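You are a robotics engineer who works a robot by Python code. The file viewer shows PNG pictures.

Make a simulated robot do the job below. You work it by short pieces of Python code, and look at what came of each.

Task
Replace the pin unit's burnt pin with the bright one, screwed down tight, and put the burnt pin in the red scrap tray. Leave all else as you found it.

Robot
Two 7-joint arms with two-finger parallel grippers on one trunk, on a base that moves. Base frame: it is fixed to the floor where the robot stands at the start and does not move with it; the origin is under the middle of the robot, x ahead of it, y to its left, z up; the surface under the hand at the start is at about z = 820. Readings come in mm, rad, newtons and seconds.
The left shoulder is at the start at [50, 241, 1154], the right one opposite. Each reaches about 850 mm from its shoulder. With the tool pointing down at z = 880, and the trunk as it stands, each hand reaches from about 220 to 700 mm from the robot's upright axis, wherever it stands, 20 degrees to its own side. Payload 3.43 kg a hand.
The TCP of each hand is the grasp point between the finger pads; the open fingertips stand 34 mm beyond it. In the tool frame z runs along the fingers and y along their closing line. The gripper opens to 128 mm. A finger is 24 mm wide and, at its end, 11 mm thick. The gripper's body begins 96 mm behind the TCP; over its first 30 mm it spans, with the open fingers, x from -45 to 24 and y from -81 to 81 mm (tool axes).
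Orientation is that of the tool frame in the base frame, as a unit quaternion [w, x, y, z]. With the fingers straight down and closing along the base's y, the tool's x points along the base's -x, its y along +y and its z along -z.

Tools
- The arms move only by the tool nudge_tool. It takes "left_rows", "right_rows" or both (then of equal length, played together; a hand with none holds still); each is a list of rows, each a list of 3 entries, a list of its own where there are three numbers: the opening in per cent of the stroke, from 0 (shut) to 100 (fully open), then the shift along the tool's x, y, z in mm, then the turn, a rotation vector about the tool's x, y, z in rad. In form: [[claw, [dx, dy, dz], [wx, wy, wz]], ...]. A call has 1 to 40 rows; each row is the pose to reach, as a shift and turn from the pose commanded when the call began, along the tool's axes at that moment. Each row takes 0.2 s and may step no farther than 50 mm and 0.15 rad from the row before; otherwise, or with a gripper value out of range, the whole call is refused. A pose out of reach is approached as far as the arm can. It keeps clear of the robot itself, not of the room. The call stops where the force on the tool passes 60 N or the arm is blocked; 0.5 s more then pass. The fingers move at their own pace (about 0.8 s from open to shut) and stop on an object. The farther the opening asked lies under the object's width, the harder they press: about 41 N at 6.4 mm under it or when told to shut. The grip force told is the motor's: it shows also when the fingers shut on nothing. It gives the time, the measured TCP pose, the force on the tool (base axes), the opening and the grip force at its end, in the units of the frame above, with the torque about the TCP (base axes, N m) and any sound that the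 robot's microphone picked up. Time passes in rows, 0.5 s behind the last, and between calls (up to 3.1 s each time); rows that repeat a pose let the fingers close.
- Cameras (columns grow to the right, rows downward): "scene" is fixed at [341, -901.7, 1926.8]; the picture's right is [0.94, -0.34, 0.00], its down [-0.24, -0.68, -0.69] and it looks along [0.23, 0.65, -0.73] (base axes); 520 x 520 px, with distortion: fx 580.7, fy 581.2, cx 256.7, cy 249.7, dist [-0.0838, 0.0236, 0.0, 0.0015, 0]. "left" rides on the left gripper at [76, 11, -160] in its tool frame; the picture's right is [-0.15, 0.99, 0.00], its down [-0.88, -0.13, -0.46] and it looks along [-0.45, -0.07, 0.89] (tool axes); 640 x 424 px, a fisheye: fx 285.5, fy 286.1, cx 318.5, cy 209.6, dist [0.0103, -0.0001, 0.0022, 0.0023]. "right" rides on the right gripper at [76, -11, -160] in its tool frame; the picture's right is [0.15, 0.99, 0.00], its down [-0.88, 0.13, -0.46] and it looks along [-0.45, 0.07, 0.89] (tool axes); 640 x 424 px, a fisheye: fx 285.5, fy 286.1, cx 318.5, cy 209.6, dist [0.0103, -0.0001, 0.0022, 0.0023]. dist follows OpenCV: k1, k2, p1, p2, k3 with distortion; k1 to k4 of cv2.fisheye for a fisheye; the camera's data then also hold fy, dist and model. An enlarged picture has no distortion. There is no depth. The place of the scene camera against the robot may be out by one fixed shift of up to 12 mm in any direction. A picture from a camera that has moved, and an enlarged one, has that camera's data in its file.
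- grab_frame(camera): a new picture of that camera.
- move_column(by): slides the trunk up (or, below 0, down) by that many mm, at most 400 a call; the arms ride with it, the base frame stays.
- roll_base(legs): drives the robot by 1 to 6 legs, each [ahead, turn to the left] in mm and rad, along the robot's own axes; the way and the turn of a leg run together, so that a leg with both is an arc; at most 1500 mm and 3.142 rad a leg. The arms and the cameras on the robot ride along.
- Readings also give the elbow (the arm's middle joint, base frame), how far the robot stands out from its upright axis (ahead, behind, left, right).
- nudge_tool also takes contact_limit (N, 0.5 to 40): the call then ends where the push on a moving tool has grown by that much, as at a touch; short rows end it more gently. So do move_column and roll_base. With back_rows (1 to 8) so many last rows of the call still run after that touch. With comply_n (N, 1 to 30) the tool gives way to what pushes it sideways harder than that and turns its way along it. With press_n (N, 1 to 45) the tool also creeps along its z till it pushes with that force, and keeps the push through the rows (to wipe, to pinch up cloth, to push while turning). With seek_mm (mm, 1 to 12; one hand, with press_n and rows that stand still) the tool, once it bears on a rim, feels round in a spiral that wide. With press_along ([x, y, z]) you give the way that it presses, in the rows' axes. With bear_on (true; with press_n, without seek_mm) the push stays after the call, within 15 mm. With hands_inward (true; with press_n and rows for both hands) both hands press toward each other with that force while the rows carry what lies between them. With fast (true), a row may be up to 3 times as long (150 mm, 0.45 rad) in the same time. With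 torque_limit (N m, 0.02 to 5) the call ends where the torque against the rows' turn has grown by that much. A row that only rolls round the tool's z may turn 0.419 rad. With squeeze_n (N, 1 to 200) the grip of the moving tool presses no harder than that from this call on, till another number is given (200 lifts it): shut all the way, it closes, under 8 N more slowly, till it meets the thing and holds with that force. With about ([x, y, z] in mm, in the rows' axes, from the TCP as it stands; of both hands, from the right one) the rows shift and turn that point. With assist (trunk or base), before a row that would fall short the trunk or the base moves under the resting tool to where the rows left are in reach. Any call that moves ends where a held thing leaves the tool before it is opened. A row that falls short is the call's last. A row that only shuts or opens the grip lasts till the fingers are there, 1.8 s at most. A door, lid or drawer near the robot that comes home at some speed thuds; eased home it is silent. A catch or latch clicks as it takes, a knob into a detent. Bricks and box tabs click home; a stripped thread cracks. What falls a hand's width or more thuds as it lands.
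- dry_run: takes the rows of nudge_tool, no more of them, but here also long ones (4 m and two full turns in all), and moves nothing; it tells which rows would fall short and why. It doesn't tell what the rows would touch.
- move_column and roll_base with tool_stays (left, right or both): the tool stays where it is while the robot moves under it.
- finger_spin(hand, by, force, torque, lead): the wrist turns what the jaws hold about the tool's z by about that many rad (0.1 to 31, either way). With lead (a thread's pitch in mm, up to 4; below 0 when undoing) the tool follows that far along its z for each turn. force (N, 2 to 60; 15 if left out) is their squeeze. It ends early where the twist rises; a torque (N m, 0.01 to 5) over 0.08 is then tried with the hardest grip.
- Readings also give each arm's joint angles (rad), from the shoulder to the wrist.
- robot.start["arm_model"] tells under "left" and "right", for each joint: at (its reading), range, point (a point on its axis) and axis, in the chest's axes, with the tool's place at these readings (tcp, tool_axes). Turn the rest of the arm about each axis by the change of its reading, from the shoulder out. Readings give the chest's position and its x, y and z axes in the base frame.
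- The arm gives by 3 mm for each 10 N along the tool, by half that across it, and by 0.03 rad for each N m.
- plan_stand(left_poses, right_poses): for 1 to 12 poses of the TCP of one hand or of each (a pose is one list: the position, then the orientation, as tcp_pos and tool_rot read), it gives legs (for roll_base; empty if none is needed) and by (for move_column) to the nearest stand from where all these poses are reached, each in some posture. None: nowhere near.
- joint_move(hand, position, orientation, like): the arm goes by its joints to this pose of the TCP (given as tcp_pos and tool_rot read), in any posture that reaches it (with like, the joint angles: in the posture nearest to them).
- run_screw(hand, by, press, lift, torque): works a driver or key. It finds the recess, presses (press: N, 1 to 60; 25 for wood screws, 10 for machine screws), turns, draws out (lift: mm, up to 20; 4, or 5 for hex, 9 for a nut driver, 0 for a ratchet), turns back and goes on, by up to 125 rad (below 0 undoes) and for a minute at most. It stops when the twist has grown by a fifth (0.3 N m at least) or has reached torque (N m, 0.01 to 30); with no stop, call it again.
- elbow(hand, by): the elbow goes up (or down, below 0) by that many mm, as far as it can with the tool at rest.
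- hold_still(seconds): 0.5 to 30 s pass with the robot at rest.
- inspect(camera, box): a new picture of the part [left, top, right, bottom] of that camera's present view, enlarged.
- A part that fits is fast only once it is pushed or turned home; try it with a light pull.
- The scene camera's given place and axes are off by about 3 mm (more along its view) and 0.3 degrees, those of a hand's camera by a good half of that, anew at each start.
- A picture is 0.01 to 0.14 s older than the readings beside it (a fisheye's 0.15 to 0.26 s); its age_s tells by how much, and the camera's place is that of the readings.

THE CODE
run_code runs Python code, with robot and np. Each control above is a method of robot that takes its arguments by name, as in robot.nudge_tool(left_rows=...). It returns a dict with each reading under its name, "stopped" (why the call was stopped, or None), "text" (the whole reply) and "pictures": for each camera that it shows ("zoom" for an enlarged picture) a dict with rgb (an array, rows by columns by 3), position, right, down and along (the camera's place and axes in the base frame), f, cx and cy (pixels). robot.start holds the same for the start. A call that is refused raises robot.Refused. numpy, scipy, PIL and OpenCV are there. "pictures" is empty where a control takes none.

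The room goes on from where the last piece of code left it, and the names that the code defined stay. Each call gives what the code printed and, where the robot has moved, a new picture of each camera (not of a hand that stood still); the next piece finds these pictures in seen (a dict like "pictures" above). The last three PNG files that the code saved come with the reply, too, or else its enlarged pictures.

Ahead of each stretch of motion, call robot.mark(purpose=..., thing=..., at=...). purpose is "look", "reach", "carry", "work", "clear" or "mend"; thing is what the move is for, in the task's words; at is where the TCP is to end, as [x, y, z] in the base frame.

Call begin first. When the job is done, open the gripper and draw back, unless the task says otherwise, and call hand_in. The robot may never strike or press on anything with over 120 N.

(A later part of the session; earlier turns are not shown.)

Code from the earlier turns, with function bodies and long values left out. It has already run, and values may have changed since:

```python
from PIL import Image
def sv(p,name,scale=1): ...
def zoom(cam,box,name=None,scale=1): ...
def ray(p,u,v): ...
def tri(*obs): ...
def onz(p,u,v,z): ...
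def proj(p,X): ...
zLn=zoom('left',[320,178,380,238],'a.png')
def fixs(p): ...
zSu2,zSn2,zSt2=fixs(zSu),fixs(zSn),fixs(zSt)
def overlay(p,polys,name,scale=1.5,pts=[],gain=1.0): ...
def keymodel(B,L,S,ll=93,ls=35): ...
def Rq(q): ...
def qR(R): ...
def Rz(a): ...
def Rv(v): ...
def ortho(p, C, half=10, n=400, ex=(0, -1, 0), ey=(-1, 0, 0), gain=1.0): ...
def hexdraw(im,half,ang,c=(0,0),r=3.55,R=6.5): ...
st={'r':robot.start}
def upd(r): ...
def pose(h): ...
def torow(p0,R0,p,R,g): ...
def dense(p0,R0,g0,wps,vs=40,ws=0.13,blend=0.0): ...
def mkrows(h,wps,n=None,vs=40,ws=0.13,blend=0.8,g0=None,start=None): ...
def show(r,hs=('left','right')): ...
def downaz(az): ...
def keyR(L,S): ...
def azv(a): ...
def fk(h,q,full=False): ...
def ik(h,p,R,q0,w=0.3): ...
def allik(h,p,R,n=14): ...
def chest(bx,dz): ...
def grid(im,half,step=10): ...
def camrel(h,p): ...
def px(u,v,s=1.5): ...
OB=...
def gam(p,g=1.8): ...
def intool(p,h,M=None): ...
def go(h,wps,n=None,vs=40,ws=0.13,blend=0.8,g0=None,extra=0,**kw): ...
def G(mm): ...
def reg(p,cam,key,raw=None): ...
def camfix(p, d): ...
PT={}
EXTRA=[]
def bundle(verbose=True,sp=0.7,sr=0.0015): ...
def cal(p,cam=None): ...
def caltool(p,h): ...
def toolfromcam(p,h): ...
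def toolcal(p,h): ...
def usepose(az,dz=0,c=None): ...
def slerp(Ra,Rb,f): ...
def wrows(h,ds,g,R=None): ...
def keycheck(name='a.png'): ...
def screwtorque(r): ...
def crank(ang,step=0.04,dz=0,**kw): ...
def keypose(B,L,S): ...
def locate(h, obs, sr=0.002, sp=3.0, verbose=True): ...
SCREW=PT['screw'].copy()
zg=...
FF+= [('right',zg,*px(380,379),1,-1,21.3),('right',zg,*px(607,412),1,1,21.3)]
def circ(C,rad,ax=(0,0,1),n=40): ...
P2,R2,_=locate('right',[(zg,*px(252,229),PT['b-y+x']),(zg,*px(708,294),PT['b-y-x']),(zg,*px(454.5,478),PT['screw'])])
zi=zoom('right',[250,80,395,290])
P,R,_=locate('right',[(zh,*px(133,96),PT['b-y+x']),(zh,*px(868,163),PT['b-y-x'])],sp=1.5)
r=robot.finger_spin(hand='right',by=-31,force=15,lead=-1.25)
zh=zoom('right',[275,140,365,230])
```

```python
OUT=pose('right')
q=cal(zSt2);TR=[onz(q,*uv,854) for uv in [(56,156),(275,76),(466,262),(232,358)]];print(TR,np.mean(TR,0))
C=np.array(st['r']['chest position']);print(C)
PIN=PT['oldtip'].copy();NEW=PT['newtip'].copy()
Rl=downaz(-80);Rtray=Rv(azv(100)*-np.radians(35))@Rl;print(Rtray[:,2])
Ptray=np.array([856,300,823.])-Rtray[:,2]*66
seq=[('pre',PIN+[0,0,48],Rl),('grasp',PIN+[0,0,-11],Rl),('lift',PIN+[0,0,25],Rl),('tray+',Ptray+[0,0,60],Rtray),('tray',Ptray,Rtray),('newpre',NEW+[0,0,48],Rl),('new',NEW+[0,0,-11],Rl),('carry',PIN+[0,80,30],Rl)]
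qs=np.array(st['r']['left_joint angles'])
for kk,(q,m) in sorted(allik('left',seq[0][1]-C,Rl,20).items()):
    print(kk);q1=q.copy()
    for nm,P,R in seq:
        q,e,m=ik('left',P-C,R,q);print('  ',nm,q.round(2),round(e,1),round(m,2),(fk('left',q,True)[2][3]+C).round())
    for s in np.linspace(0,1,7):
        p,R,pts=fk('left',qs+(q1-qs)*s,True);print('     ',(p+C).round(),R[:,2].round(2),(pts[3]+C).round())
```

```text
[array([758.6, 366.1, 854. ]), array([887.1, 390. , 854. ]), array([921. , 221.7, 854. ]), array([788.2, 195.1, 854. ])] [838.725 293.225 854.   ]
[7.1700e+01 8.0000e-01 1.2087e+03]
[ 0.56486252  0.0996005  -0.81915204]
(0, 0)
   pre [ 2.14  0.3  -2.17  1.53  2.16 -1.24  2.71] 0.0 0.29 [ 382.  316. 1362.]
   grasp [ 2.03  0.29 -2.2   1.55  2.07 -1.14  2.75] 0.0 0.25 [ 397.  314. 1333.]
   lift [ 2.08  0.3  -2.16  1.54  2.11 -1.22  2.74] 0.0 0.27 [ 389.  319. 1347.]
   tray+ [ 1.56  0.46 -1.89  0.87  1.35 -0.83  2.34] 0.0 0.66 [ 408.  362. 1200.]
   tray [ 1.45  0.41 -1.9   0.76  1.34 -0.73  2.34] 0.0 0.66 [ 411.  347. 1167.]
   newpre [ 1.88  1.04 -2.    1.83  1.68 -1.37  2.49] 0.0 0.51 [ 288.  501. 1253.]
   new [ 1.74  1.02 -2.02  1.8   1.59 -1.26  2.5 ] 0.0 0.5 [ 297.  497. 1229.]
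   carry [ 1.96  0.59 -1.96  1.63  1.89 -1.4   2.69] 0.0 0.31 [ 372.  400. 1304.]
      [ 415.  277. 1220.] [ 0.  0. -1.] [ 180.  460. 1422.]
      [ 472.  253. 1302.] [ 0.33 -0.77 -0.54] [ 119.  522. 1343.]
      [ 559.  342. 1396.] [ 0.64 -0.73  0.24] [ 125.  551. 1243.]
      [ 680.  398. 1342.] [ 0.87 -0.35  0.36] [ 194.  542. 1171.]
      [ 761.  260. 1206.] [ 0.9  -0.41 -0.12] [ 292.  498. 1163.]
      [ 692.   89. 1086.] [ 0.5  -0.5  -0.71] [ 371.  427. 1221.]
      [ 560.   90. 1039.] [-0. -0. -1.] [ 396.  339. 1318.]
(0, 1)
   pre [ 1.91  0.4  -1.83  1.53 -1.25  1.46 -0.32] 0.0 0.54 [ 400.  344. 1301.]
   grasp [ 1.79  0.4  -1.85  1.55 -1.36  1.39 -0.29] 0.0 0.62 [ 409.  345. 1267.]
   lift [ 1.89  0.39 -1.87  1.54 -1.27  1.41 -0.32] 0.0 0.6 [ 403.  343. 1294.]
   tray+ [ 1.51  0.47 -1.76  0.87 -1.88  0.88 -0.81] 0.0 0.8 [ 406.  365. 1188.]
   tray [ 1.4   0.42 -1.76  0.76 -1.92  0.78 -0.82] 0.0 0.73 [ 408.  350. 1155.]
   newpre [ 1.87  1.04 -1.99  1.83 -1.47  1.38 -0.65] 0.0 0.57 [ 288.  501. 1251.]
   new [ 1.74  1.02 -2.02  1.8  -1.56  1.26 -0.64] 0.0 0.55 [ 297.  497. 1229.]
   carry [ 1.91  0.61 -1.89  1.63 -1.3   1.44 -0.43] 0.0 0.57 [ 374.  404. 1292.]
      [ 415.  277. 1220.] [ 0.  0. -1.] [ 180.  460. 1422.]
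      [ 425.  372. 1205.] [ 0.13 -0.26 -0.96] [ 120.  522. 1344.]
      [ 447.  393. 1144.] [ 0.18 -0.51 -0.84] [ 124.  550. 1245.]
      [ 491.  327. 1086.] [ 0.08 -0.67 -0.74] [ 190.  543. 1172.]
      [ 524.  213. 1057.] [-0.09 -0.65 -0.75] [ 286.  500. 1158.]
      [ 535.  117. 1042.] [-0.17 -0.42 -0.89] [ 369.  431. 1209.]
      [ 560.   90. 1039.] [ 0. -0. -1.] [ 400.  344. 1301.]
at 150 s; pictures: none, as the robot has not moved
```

```python
p0,R0=pose('right');Rp=downaz(12);PARK=np.array([570,-135,1005.])
wps=[(p0+[0,0,20],R0,0),(p0+[3,-40,30],slerp(R0,Rp,0.2),0),(PARK,Rp,0)]
rows=[[0,[0,0,-2],[0,0,0]],[0,[0,0,-6],[0,0,0]]]
more=mkrows('right',wps,vs=28,blend=0.5,start=(p0+[0,0,6],R0))
rows+=[[0,[d[0],d[1],d[2]-6],w] for g,d,w in more]
d=robot.dry_run(right_rows=rows)['text'];print(len(rows),d);print(np.round([r_[1] for r_ in rows],0).tolist())
if d.startswith('every'):
    robot.mark(purpose='carry',thing='screw',at=PARK.tolist())
    r=robot.nudge_tool(right_rows=rows,squeeze_n=20);show(r,('right',))
    PL1=PIN+[0,10,80]
    q,e,m=ik('left',PL1-np.array(r['chest position']),Rl,np.array([1.91,0.4,-1.83,1.53,-1.25,1.46,-0.32]));print(q.round(2),e,m)
    robot.mark(purpose='reach',thing='burnt pin',at=(PIN+[0,0,-11]).round().tolist())
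    r=robot.joint_move(hand='left',position=PL1.tolist(),orientation=qR(Rl),like=q.tolist());show(r,('left',))
    r=robot.hold_still(seconds=0.7);show(r)
```

```text
12 every row is in reach
[[0.0, 0.0, -2.0], [0.0, 0.0, -6.0], [-1.0, 1.0, -10.0], [-6.0, 8.0, -20.0], [-18.0, 26.0, -27.0], [-34.0, 48.0, -29.0], [-50.0, 69.0, -28.0], [-67.0, 90.0, -27.0], [-83.0, 111.0, -25.0], [-99.0, 131.0, -24.0], [-109.0, 143.0, -24.0], [-112.0, 148.0, -23.0]]
t 153.1 stopped None
right tcp_pos=[571.3, -134.8, 1004.7] tool_rot=[-0.001, 0.995, 0.104, -0.002] wrist_force=[0.4, 0.6, -0.4] wrist_torque=[0.0, -0.04, 0.01] grip_width=11.9 gripper_force=16.6 joint angles=[1.466, 0.506, -1.319, 1.541, 1.477, -1.77, -2.335] elbow=[402.2, -375.4, 1183.7]
right joints allow a turn about the tool's z of: [5.411, -0.524]
[ 2.    0.41 -1.87  1.5  -1.17  1.49 -0.38] 0.000239230651592207 0.5188991146114752
Traceback (most recent call last):
  File "code41", line 14, in <module>
    r=robot.joint_move(hand='left',position=PL1.tolist(),orientation=qR(Rl),like=q.tolist());show(r,('left',))
Refused: it found no way there; nothing moved
at 153 s; pictures: scene, right
```

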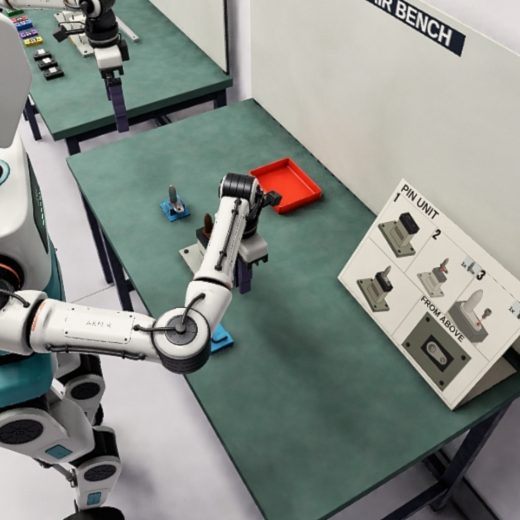

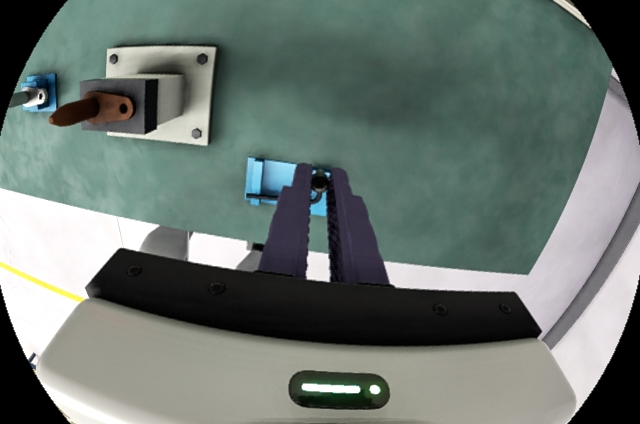

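```python
C=np.array(st['r']['chest position']);qs=np.array(st['r']['left_joint angles']);print(C,qs,pose('left')[0])
for PL1 in [np.array([535,170,1070.]),np.array([510,230,1070.])]:
    q,e,m=ik('left',PL1-C,Rl,np.array([1.91,0.6,-1.83,1.6,-1.25,1.46,-0.4]));print(q.round(2),e,m)
    print([(fk('left',qs+(q-qs)*s)[0]+C).round().tolist() for s in np.linspace(0,1,7)])
    try:
        r=robot.joint_move(hand='left',position=PL1.tolist(),orientation=qR(Rl),like=q.tolist());show(r,('left',))
        r=robot.hold_still(seconds=0.7);show(r);break
    except robot.Refused as ex: print('refused',ex)
```

```text
[ 6.9800e+01 -1.0000e-01  1.2067e+03] [-0.194  2.323  0.682  1.906 -0.747  1.635 -2.436] [ 415.1  275.9 1219.2]
[ 2.11  0.62 -1.98  1.7  -1.15  1.45 -0.43] 0.000158676038494718 0.5607446342765463
[[414.0, 276.0, 1219.0], [415.0, 367.0, 1207.0], [429.0, 388.0, 1155.0], [465.0, 332.0, 1106.0], [495.0, 239.0, 1082.0], [509.0, 168.0, 1068.0], [535.0, 170.0, 1070.0]]
refused it found no way there; nothing moved
[ 2.07  0.84 -1.9   1.83 -1.24  1.54 -0.46] 0.002106847632015748 0.46285942140986736
[[414.0, 276.0, 1219.0], [409.0, 368.0, 1209.0], [413.0, 398.0, 1160.0], [439.0, 364.0, 1109.0], [469.0, 293.0, 1079.0], [488.0, 235.0, 1067.0], [510.0, 230.0, 1070.0]]
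t 158.0 stopped None
left tcp_pos=[509.5, 231.2, 1069.7] tool_rot=[0.0, 0.766, -0.643, 0.002] wrist_force=[-0.4, -0.8, -0.4] wrist_torque=[-0.02, 0.02, -0.01] grip_width=127.9 gripper_force=0.0 joint angles=[2.028, 0.855, -1.836, 1.84, -1.265, 1.576, -0.452] elbow=[315.0, 461.5, 1296.2]
t 158.7 stopped None
left tcp_pos=[509.5, 230.9, 1069.8] tool_rot=[0.0, 0.765, -0.644, 0.002] wrist_force=[1.1, -0.3, -0.1] wrist_torque=[-0.02, 0.0, -0.03] grip_width=127.9 gripper_force=0.1 joint angles=[2.028, 0.855, -1.834, 1.84, -1.265, 1.576, -0.452] elbow=[318.9, 462.0, 1298.1]
right tcp_pos=[571.2, -134.6, 1004.7] tool_rot=[0.0, 0.994, 0.105, -0.002] wrist_force=[0.6, 0.4, -0.6] wrist_torque=[0.0, 0.02, -0.02] grip_width=11.9 gripper_force=16.7 joint angles=[1.463, 0.504, -1.311, 1.541, 1.471, -1.778, -2.337] elbow=[398.6, -372.1, 1179.0]
at 159 s; pictures: scene, left
```

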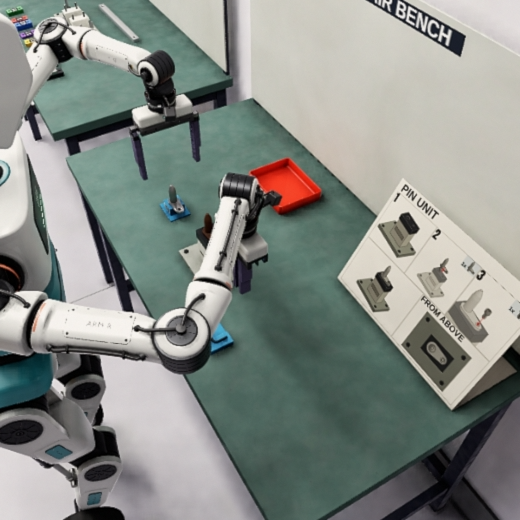

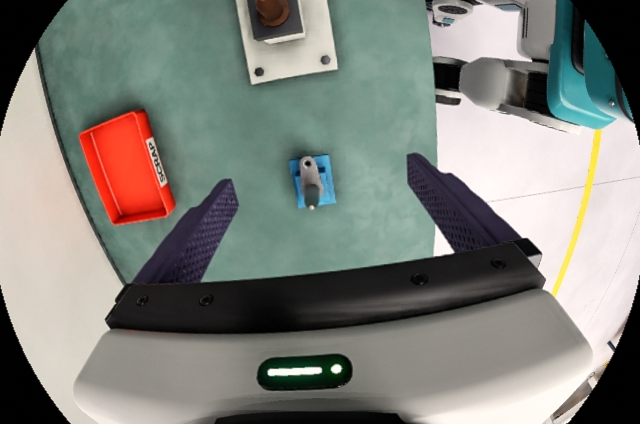

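```python
zn2=zoom('left',[278,148,346,216],'a.png',1.5)
zt2=zoom('left',[70,100,190,230],'b.png')
zr2=zoom('right',[45,65,165,150],'c.png',1.5)
PL2=PIN+[0,0,34+8]
rows=mkrows('left',[(PL2+[-5,15,18],Rl,G(36)),(PL2,Rl,G(36))],vs=30);print(len(rows),robot.dry_run(left_rows=rows+[torow(*pose('left'),PIN+[0,0,-11],Rl,G(36))])['text'])
```

```text
8 every row is in reach
at 159 s; pictures: scene, a.png, b.png, c.png
```

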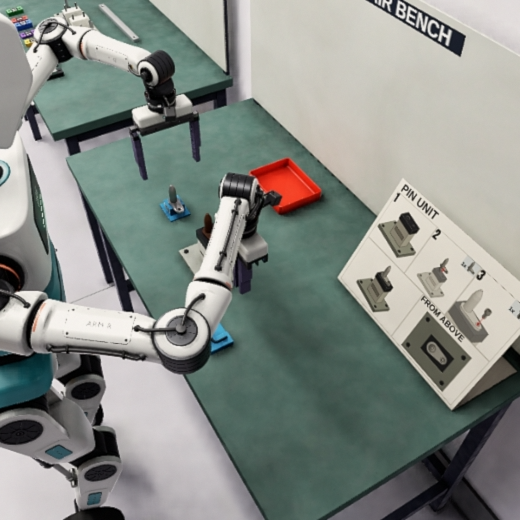

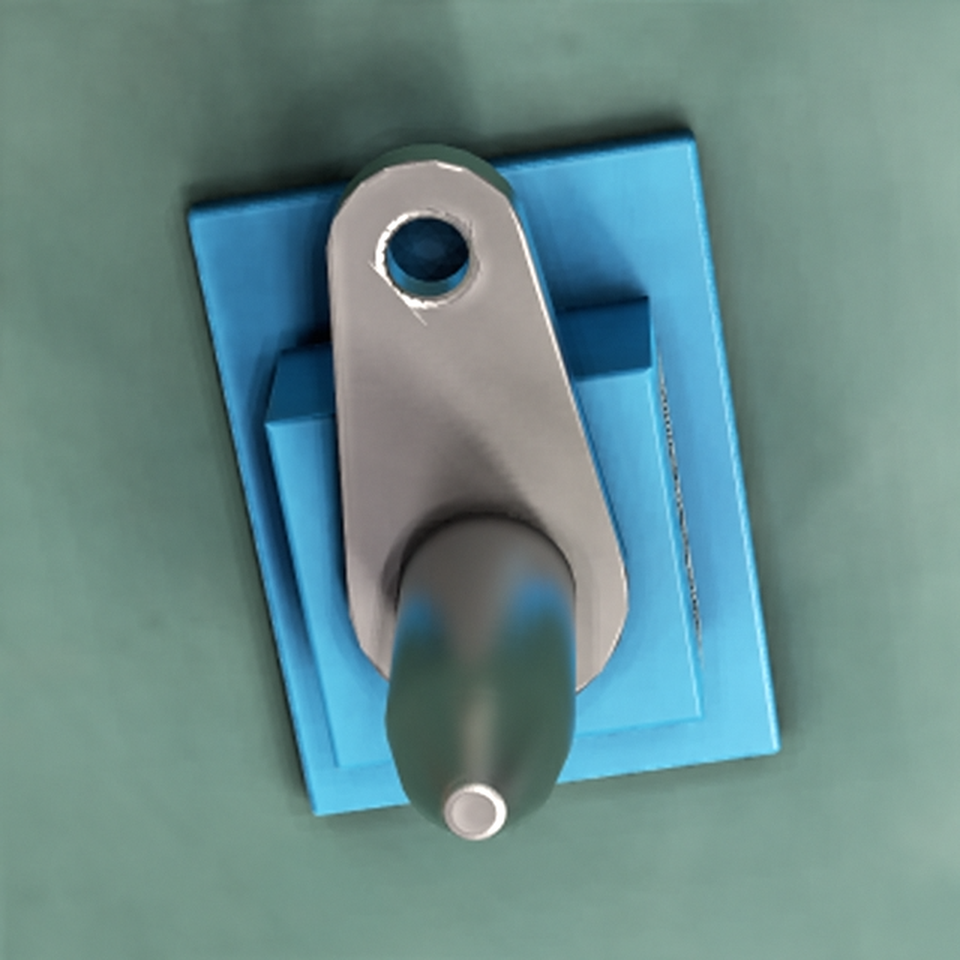

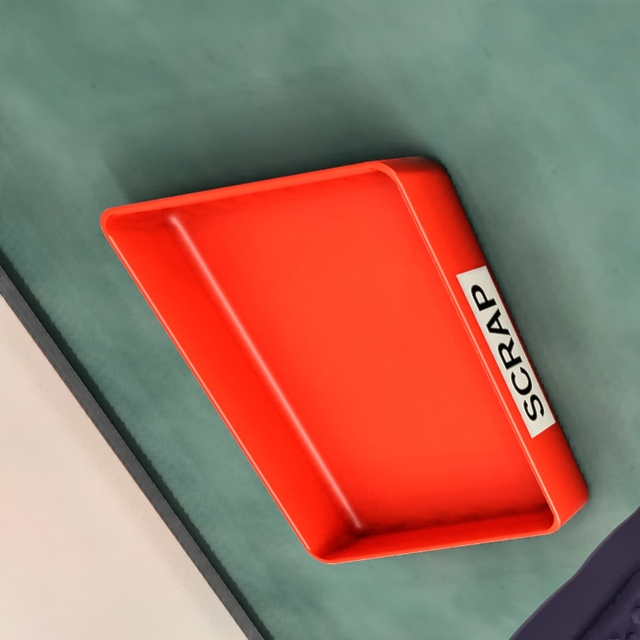

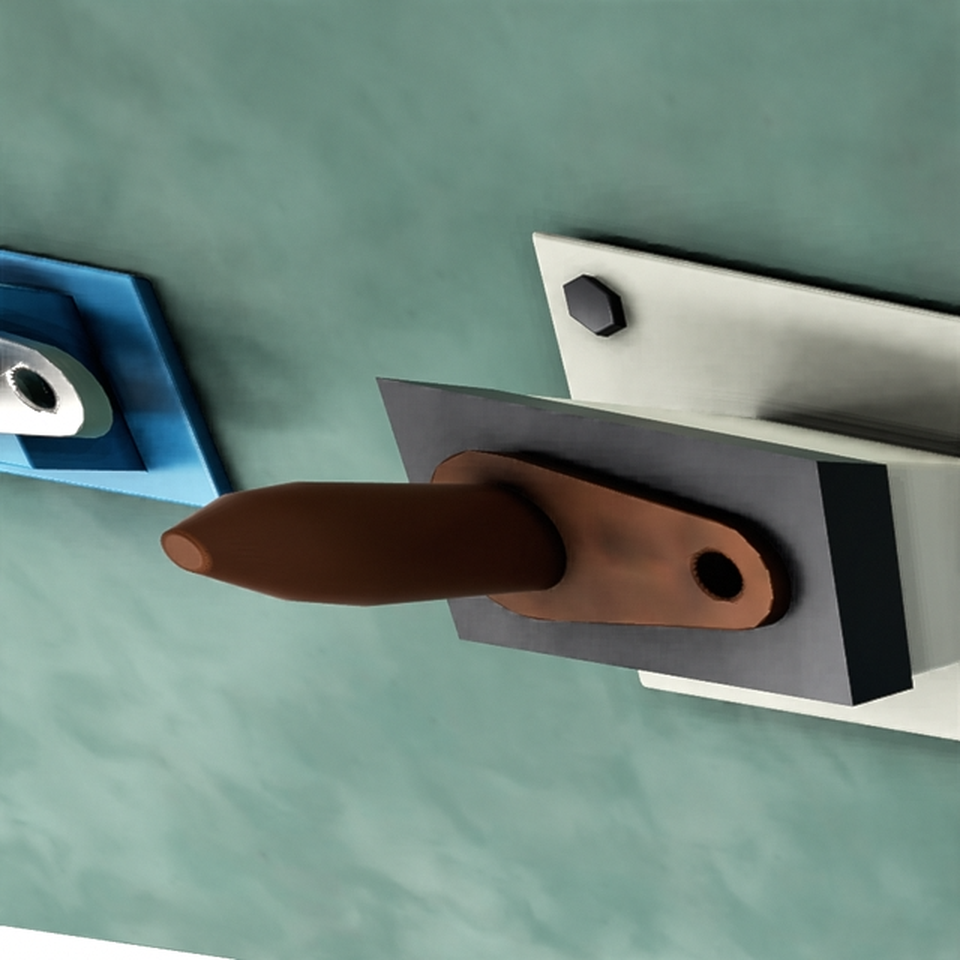

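```python
reg(zn2,'left','L2');reg(zt2,'left','L2');reg(zr2,'right','R6')
OB['newtip'].append((zn2,*px(475,812)));OB['newhole'].append((zn2,*px(428,259)));OB['h1'].append((zn2,*px(704,717)));OB['h2'].append((zn2,*px(779,752)))
OB['h3']=[(zn2,*px(652,369)),(zLn,233,287),(zSn2,194,340)];OB['h4']=[(zn2,*px(266,422)),(zLn,287,455),(zSn2,351,284)];OB['h5']=[(zn2,*px(335,767)),(zLn,476,400),(zSn2,279,185)]
OB['b+y+x'].append((zr2,*px(376,377)));OB['b-y+x'].append((zr2,*px(818,461)));OB['b-y-x'].append((zr2,*px(853,705)));OB['b+y-x'].append((zr2,*px(459,638)));OB['oldtip'].append((zr2,*px(186,551)));OB['newhole'].append((zr2,*px(32,387)))
r=robot.nudge_tool(left_rows=rows+[rows[-1]]*2);show(r,('left',))
zp1=zoom('left',[250,85,390,255]);Image.fromarray(gam(zp1,1.4)).resize((960,960),Image.LANCZOS).save('a.png')
```

```text
t 160.9 stopped None
left tcp_pos=[560.7, 88.6, 1033.1] tool_rot=[0.0, 0.766, -0.643, -0.003] wrist_force=[-0.3, -0.3, -0.2] wrist_torque=[0.0, -0.01, -0.03] grip_width=36.2 gripper_force=0.0 joint angles=[1.885, 0.391, -1.815, 1.515, -1.272, 1.477, -0.323] elbow=[399.7, 339.9, 1293.4]
left joints allow a turn about the tool's z of: [2.618, -3.665]
at 161 s; pictures: scene, left, a.png
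```

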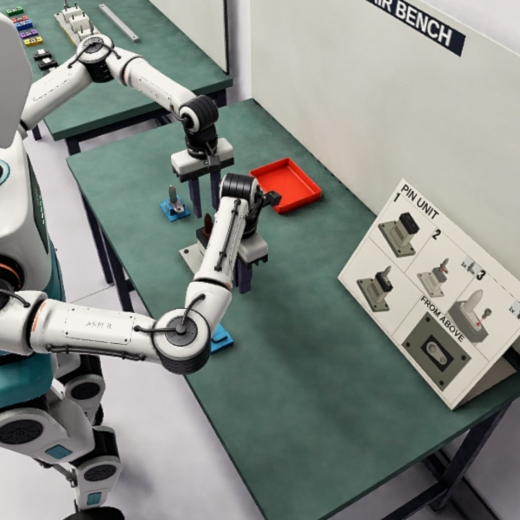

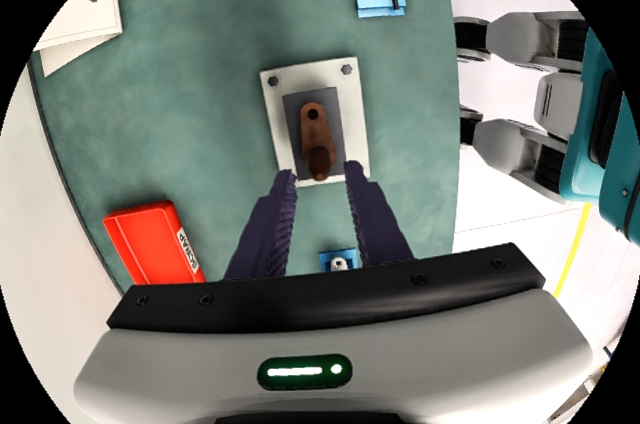

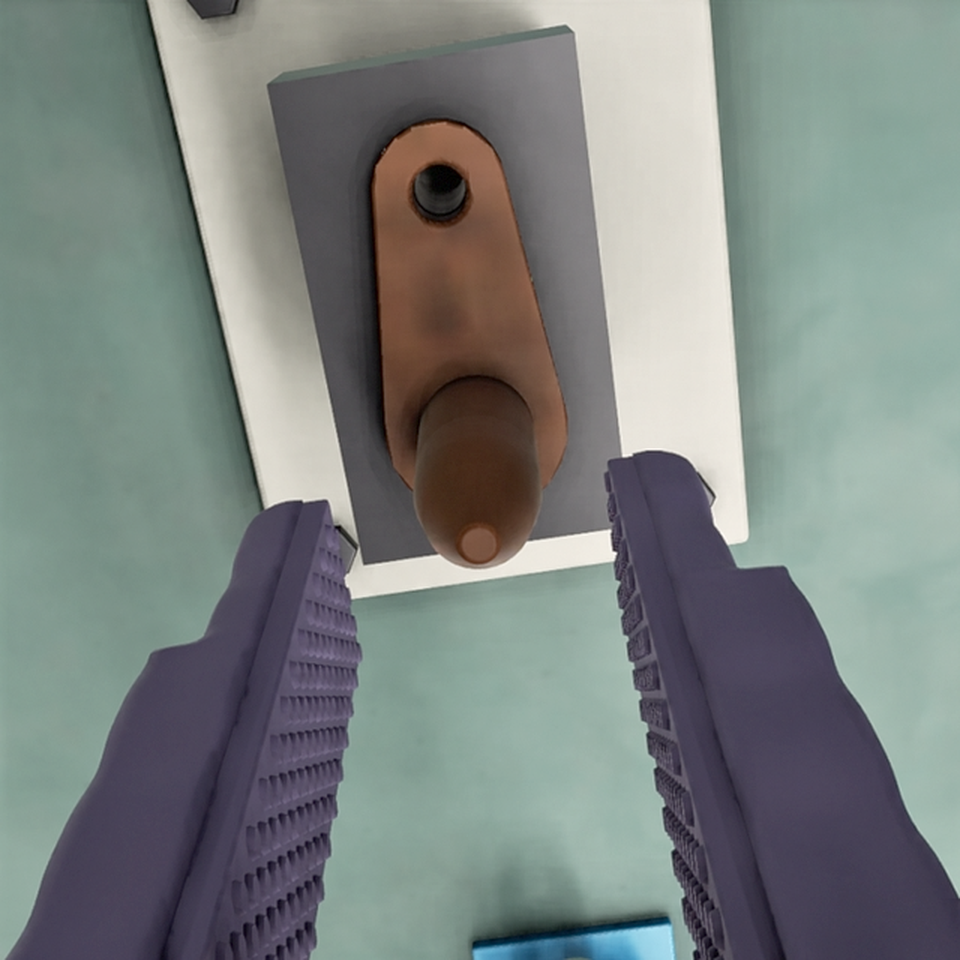

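```python
reg(zp1,'left','L3')
OB['b-y+x'].append((zp1,*px(267,84)));OB['b-y-x'].append((zp1,*px(574,32)));OB['b+y+x'].append((zp1,*px(362,564)));OB['oldtip'].append((zp1,*px(478,543)))
OB['oldhole']=[(zp1,*px(441,192)),(zr2,*px(719,575))]
FF+=[('left',zp1,*px(329,501),1,-1,36.2),('left',zp1,*px(608,460),1,1,36.2)]
EXTRA.append(lambda P:[(P[k][2]-P['h1'][2])/0.2 for k in ['h3','h4','h5']])
bundle(sp=1.0)
pt,Rt=toolcal(zp1,'left');print(pt,pose('left')[0],'pin in tool',Rt.T@(PT['oldtip']-pt),Rt[:,2])
```

```text
cost 79.9 dof 178 finger [ 0.94 11.78 33.4 ]
left [-0.2  1.3  0.7] [ 0.0007 -0.0031 -0.0019]
right [-0.6 -0.6  4.9] [-0.0028 -0.0022  0.0005]
scene [ 9.4  3.1 10.3] [-0.     -0.0035 -0.0017]
L0 [ 0.6  0.5 -0.4] [-0.0001 -0.0001  0.0006]
L1 [-0.4 -0.5 -0.4] [ 0.0007 -0.0011  0.0005]
L2 [ 0.3  0.4 -0.4] [-0.0002  0.0004 -0.0005]
L3 [0.8 0.5 0.2] [-0.0003  0.0005 -0.    ]
R0 [0.  0.3 0.1] [-0.0005 -0.0005 -0.0005]
R1 [-0.6 -0.7  0.8] [ 0.0002 -0.0004 -0.0004]
R2 [ 0.   0.1 -0.3] [ 0.0003 -0.0004  0.0009]
R3 [0.9 0.1 0.5] [-0.0003  0.0004  0.0002]
R4 [-1.1 -0.4  0.4] [ 0.0001 -0.0006 -0.0004]
R5 [ 1.  -0.4 -0.9] [0.0001 0.0003 0.0005]
R6 [ 0.4 -0.3  0.5] [-0.     0.001 -0.   ]
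S [0. 0. 0.] [0. 0. 0.]
A [ 536.  -167.9  834. ]
B [ 477.7 -178.5  834. ]
C [ 472.4 -147.6  833.9]
D [ 530.4 -137.1  834.1]
six [ 482.9 -119.4  840.7]
plate [458.1 -70.9 822.4]
plateC [ 472.2 -147.5  823.6]
screw [567.3  50.6 944.3]
oldtip [560.1  89.9 991.1]
b+y-x [531.6 109.  930.3]
b-y-x [546.6  26.7 930.2]
b-y+x [595.4  35.7 930.4]
b+y+x [580.4 117.7 930.3]
newtip [518.9 315.6 911.4]
newhole [526.4 276.3 856.7]
h1 [493.7 333.  850.5]
h2 [482.7 349.6 824.3]
tray [759.2 365.8 854.1]
h3 [501.4 290.3 850.5]
h4 [544.6 297.7 850.5]
h5 [536.8 340.8 850.6]
oldhole [567.1  50.6 936.3]
[ 560.16418907   89.65268501 1031.54537791] [ 560.7   88.6 1033.1] pin in tool [ 2.20774615e-02 -1.36697872e-01  4.04037524e+01] [-0.00424681  0.00483675 -0.99997929]
at 161 s; pictures: none, as the robot has not moved
```

```python
rows=[[G(36),[0,-0.1,z],[0,0,0]] for z in [8,24,41,52]]+[[G(30),[0,-0.1,56],[0,0,0]],[0,[0,-0.1,56],[0,0,0]]]
r=robot.nudge_tool(left_rows=rows);show(r,('left',))
zp2=zoom('left',[250,85,390,255]);Image.fromarray(gam(zp2,1.4)).resize((960,960),Image.LANCZOS).save('a.png')
if r['left_grip_width']>15 and r['left_gripper_force']>30:
    robot.mark(purpose='carry',thing='burnt pin',at=Ptray.round().tolist())
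    r=robot.nudge_tool(left_rows=[[0,[0,0,-z],[0,0,0]] for z in [2,5,10,15,20,25,30]],contact_limit=20);show(r,('left',))
    zr3=zoom('right',[45,65,165,150],'b.png',1.5)
```

```text
t 163.2 stopped None
left tcp_pos=[561.4, 89.0, 977.3] tool_rot=[0.0, 0.766, -0.643, -0.005] wrist_force=[-1.5, 0.1, 0.0] wrist_torque=[-0.01, 0.03, -0.01] grip_width=19.0 gripper_force=41.4 joint angles=[1.808, 0.384, -1.881, 1.529, -1.333, 1.374, -0.311] elbow=[408.6, 340.8, 1267.4]
left joints allow a turn about the tool's z of: [2.618, -3.491]
t 165.1 stopped None
left tcp_pos=[560.6, 90.5, 1008.6] tool_rot=[0.001, 0.766, -0.643, -0.005] wrist_force=[1.0, -0.2, -2.9] wrist_torque=[0.0, 0.02, -0.03] grip_width=19.0 gripper_force=40.9 joint angles=[1.854, 0.389, -1.848, 1.524, -1.297, 1.429, -0.318] elbow=[402.5, 343.1, 1281.8]
left joints allow a turn about the tool's z of: [2.618, -3.665]
at 165 s; pictures: scene, left, a.png, b.png
```

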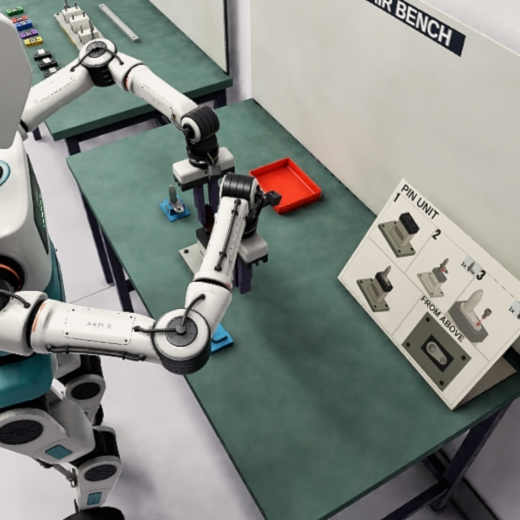

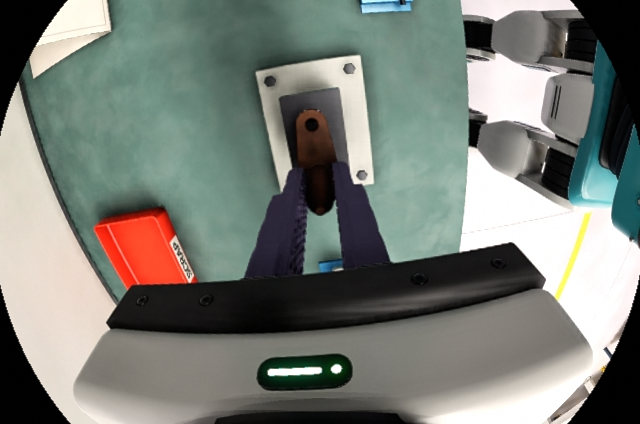

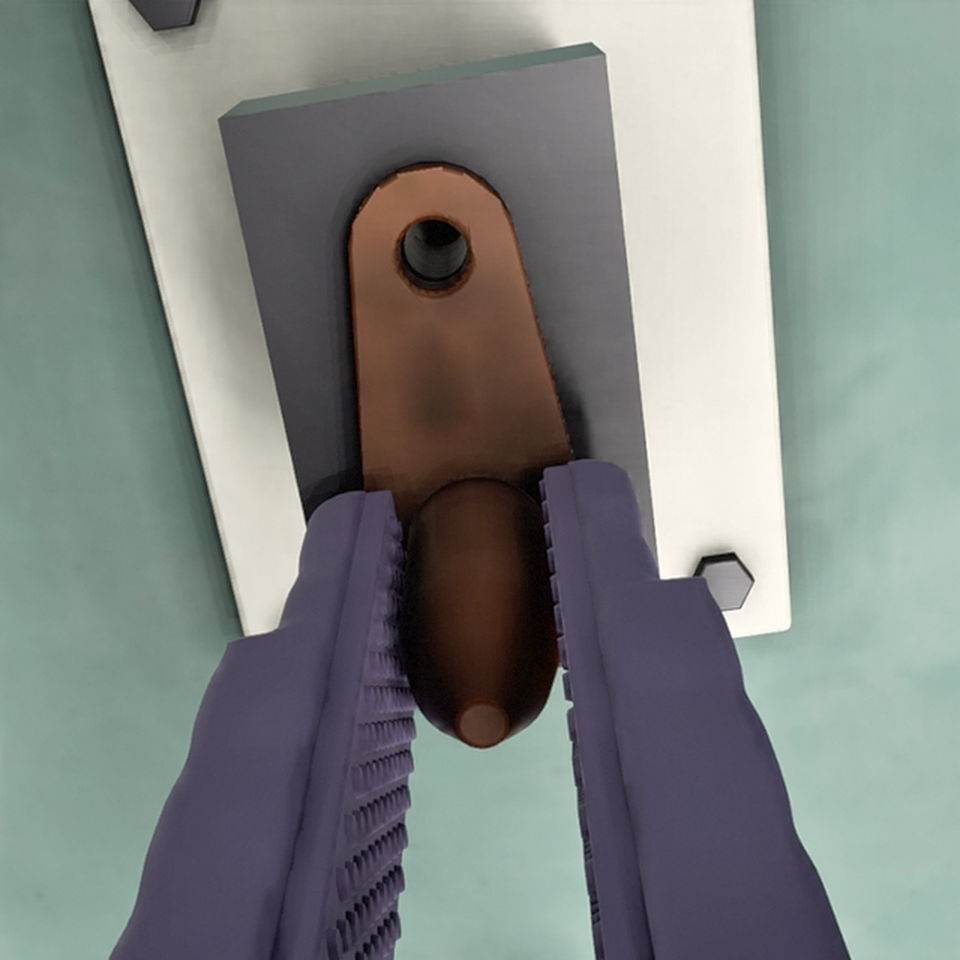

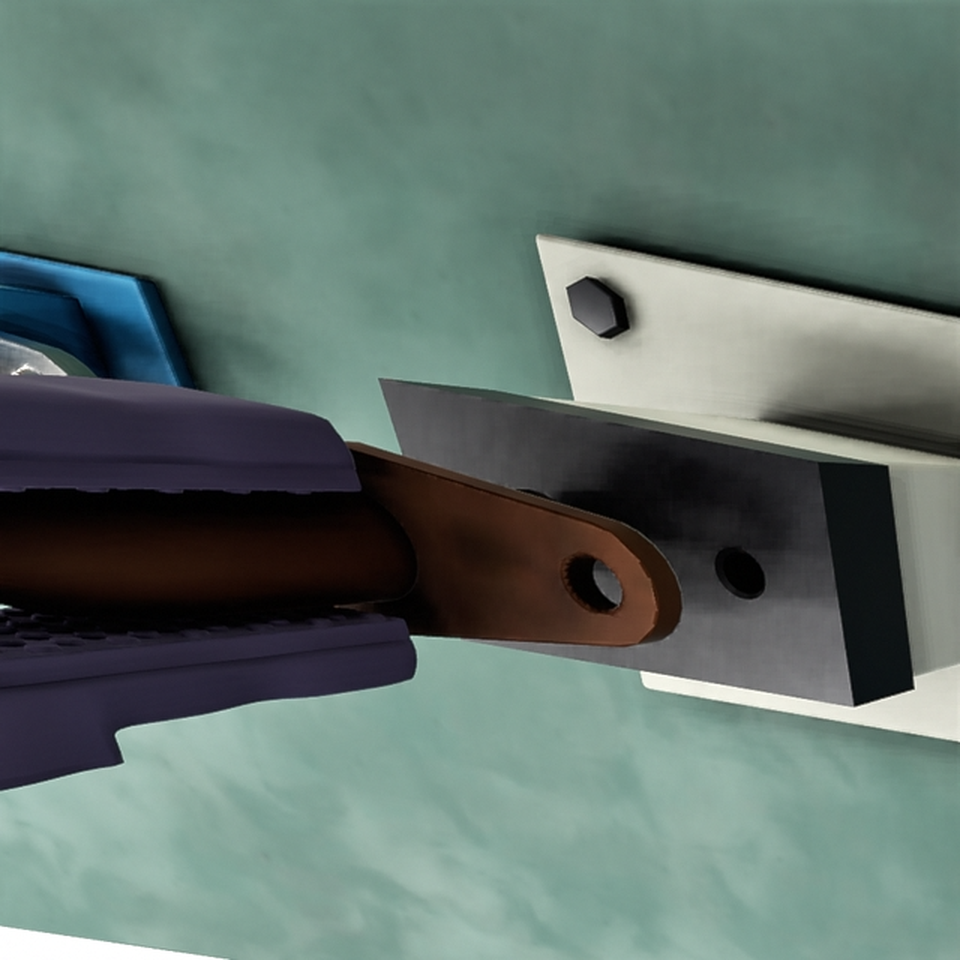

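```python
p0,R0=pose('left')
Ptray=np.array([856,300,823.])-Rtray[:,2]*65
wps=[(p0+[0,0,28],R0,0),(p0+[80,75,30],slerp(R0,Rtray,0.3),0),(Ptray+[-20,-10,75],Rtray,0),(Ptray+[0,0,16],Rtray,0)]
rows=mkrows('left',wps,vs=32,blend=0.6);d=robot.dry_run(left_rows=rows+[torow(p0,R0,Ptray-[0,0,5],Rtray,0)])['text'];print(len(rows),d)
for g,dd,w in rows:
    P=p0+R0@dd;R=R0@Rv(w);print((P+R@[0,0,65]).round(),end=' ')
if d.startswith('every'):
    r=robot.nudge_tool(left_rows=rows+[rows[-1]]);show(r,('left',))
    zs=fixs(zoom('scene',[235,130,335,230],'a.png',1.5))
    zr4=zoom('right',[70,70,165,145],'b.png',1.5)
```

```text
16 every row is in reach
[561.  91. 949.] [565.  95. 962.] [583. 110. 971.] [608. 131. 973.] [634. 152. 973.] [660. 172. 970.] [686. 190. 960.] [713. 208. 948.] [739. 225. 937.] [765. 243. 926.] [792. 260. 916.] [817. 277. 905.] [837. 290. 887.] [848. 296. 862.] [854. 299. 845.] [856. 300. 839.] t 169.0 stopped None
left tcp_pos=[820.6, 292.5, 892.8] tool_rot=[-0.231, 0.732, -0.611, 0.194] wrist_force=[0.1, -0.2, -2.6] wrist_torque=[-0.01, 0.03, -0.01] grip_width=19.0 gripper_force=41.0 joint angles=[1.494, 0.412, -1.936, 0.787, -1.775, 0.745, -0.791] elbow=[409.5, 346.9, 1178.9]
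left joints allow a turn about the tool's z of: [2.094, -3.84]
at 169 s; pictures: scene, left, a.png, b.png
```

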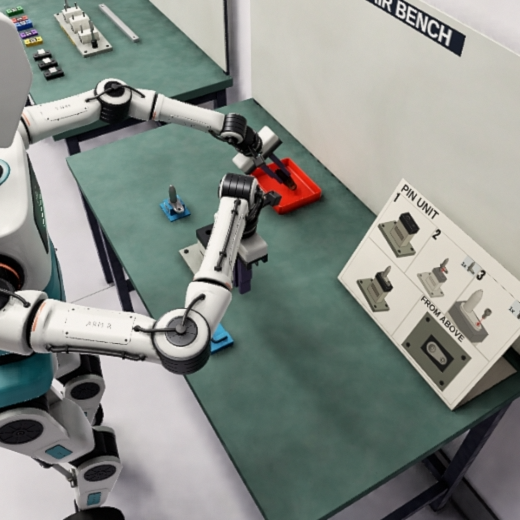

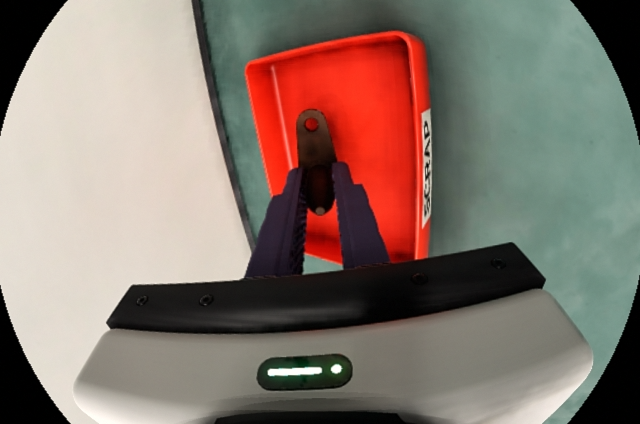

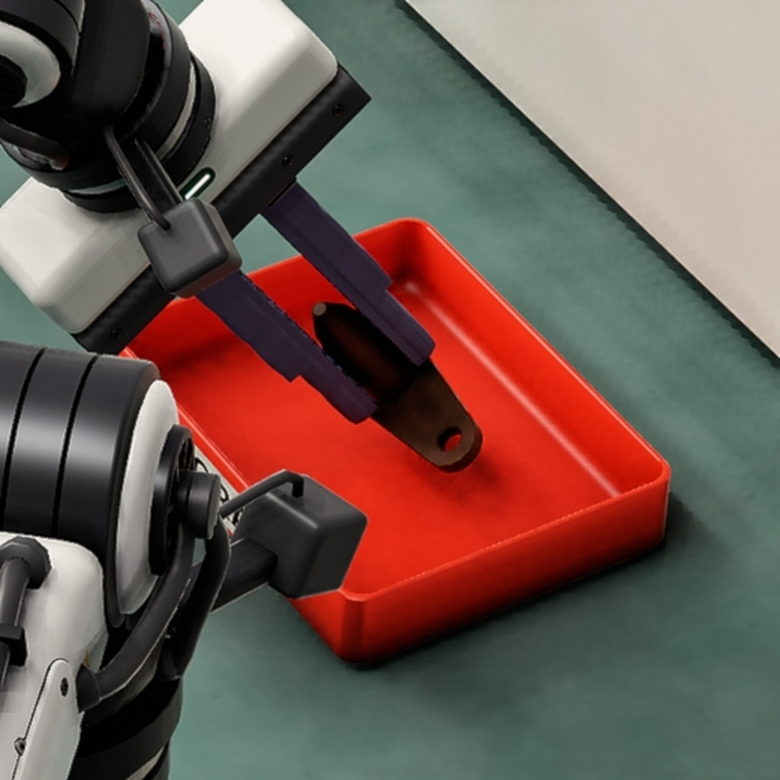

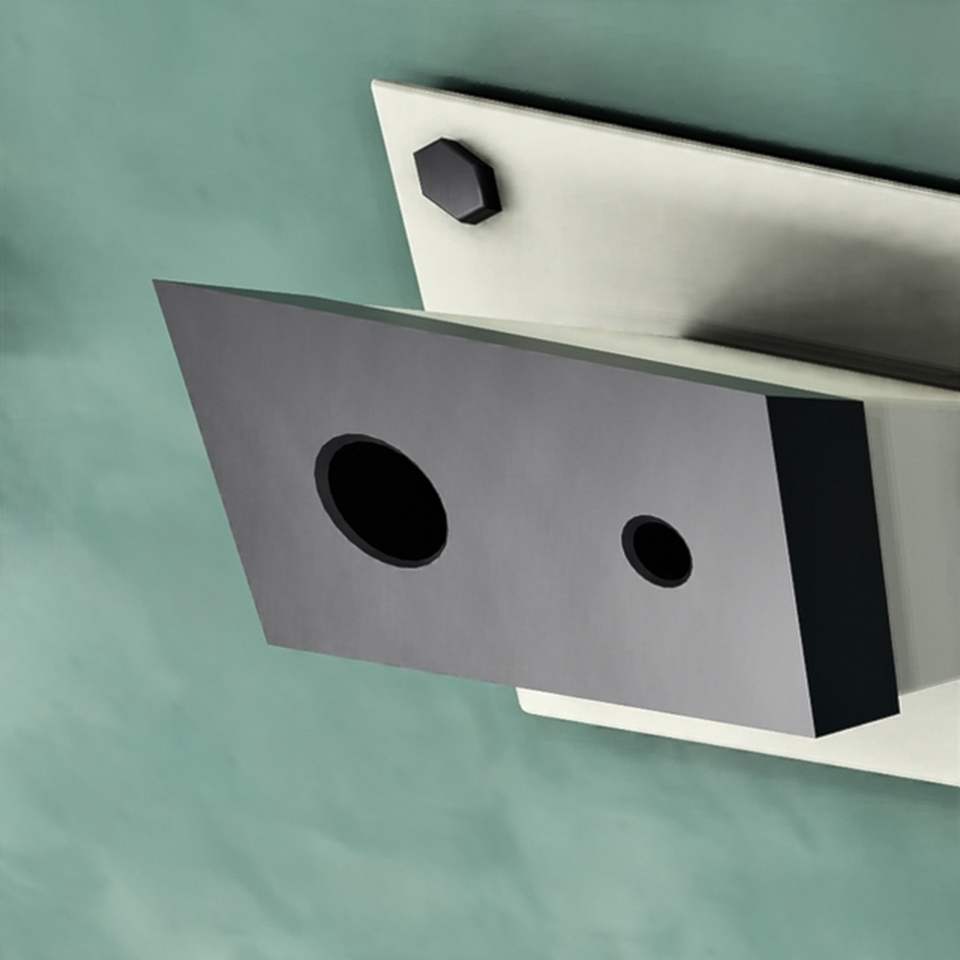

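```python
r=robot.nudge_tool(left_rows=wrows('left',[[0,0,-z] for z in [3,6,9,11,13,15,17,19,21]],0),contact_limit=2.5);show(r,('left',))
TRAYTOUCH=pose('left')
p0,R0=pose('left');NEW=PT['newtip'].copy()
if r['stopped']:
    robot.mark(purpose='clear',thing='burnt pin',at=(p0-R0[:,2]*60).round().tolist())
    rows=[[G(24),[0,0,0],[0,0,0]],[G(30),[0,0,0],[0,0,0]],[G(36),[0,0,0],[0,0,0]]]+[[G(36),[0,y,-z],[0,0,0]] for y,z in [(1,4),(3,12),(6,22),(8,34),(8,48),(6,60)]]
    print(R0[:,1])
    r=robot.nudge_tool(left_rows=rows);show(r,('left',))
    zs=fixs(zoom('scene',[235,130,335,230],'a.png',1.5))
```

```text
t 170.4 stopped stopped in row 5 (left hand): the force on the tool changed by as much as was asked; the commanded pose now lies on the row's line, as far along as the tool got
left tcp_pos=[820.4, 292.6, 883.8] tool_rot=[-0.231, 0.732, -0.611, 0.194] wrist_force=[-0.2, -1.3, -1.4] wrist_torque=[0.01, 0.02, -0.01] grip_width=19.0 gripper_force=41.2 joint angles=[1.475, 0.401, -1.932, 0.763, -1.773, 0.731, -0.799] elbow=[412.7, 344.2, 1173.2]
left joints allow a turn about the tool's z of: [2.094, -3.84] | stopped in row 5 (left hand): the force on the tool changed by as much as was asked; the commanded pose now lies on the row's line, as far along as the tool got
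[-0.80476172 -0.14675716 -0.57517033]
t 173.9 stopped None
left tcp_pos=[780.6, 285.1, 929.3] tool_rot=[-0.232, 0.732, -0.61, 0.195] wrist_force=[-0.6, -0.5, 0.1] wrist_torque=[-0.01, -0.04, -0.02] grip_width=36.2 gripper_force=0.0 joint angles=[1.627, 0.571, -1.979, 1.157, -1.909, 0.833, -0.562] elbow=[389.1, 391.7, 1214.9]
left joints allow a turn about the tool's z of: [2.443, -3.665]
at 174 s; pictures: scene, left, a.png
```

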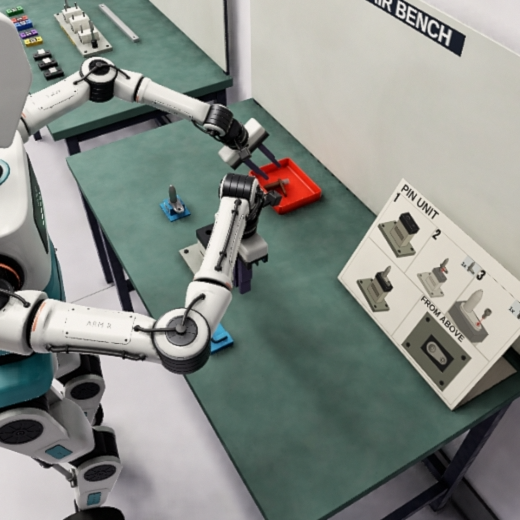

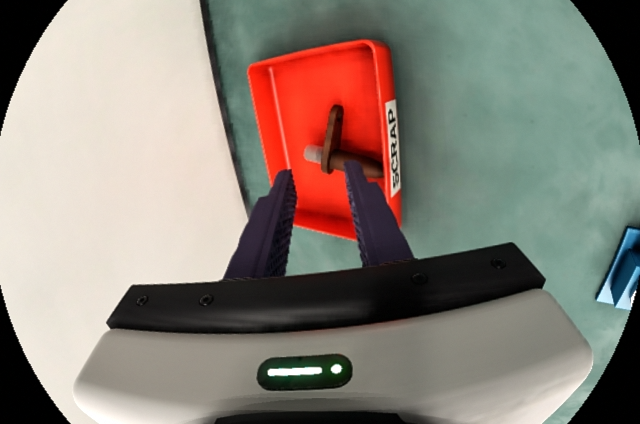

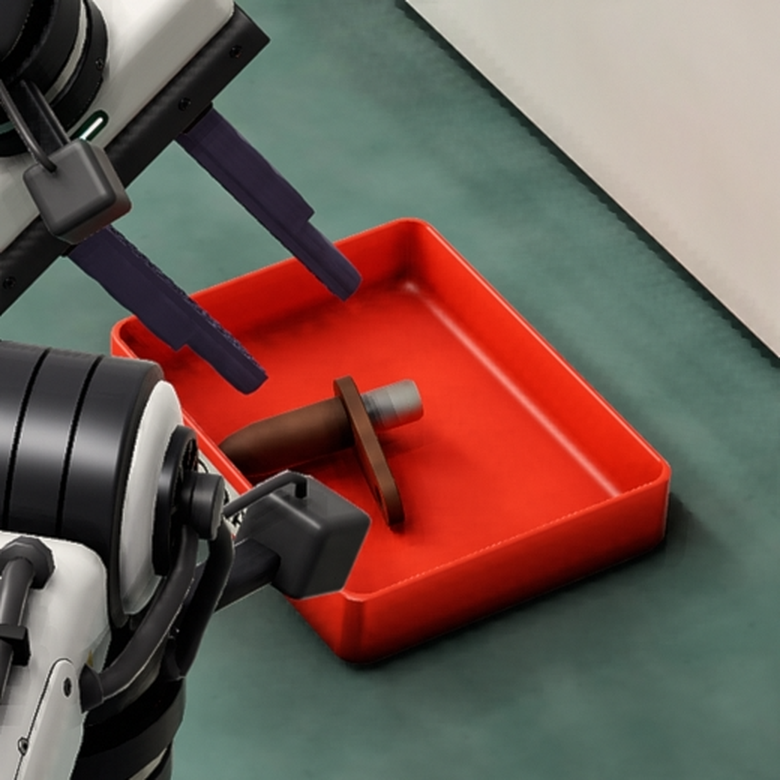

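```python
zt3=zoom('left',[290,90,400,200],'b.png')
q=cal(zs,'scene');print('stub',onz(q,*px(362,400),842),onz(q,*px(412,383),846))
p0,R0=pose('left');PN1=NEW+[0,0,42]
wps=[(PN1+[50,-5,28],Rl,G(36)),(PN1+[0,0,14],Rl,G(36)),(PN1,Rl,G(36))]
rows=mkrows('left',wps,vs=35,blend=0.6);d=robot.dry_run(left_rows=rows)['text'];print(len(rows),d)
for g,dd,w in rows:
    P=p0+R0@dd;R=R0@Rv(w);print((P+R@[0,0,34]).round(),end=' ')
if d.startswith('every'):
    robot.mark(purpose='reach',thing='bright pin',at=(NEW+[0,0,-14]).round().tolist())
    r=robot.nudge_tool(left_rows=rows+[rows[-1]]*2);show(r,('left',))
    zn3=zoom('left',[250,85,390,255]);Image.fromarray(gam(zn3,1.2)).resize((960,960),Image.LANCZOS).save('a.png')
```

```text
stub [836.8 309.1 842. ] [856.  307.6 846. ]
11 every row is in reach
[793. 289. 903.] [772. 291. 907.] [738. 295. 913.] [703. 298. 919.] [668. 301. 926.] [632. 305. 934.] [597. 308. 941.] [563. 311. 943.] [534. 314. 934.] [522. 315. 924.] [519. 316. 919.] t 177.2 stopped None
left tcp_pos=[518.7, 317.4, 953.7] tool_rot=[0.002, 0.764, -0.645, 0.001] wrist_force=[0.7, -0.1, 0.0] wrist_torque=[0.03, 0.03, -0.04] grip_width=36.2 gripper_force=0.0 joint angles=[1.854, 1.047, -1.984, 1.817, -1.471, 1.375, -0.67] elbow=[288.2, 500.2, 1246.2]
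left joints allow a turn about the tool's z of: [2.269, -3.665]
at 177 s; pictures: scene, left, b.png, a.png
```

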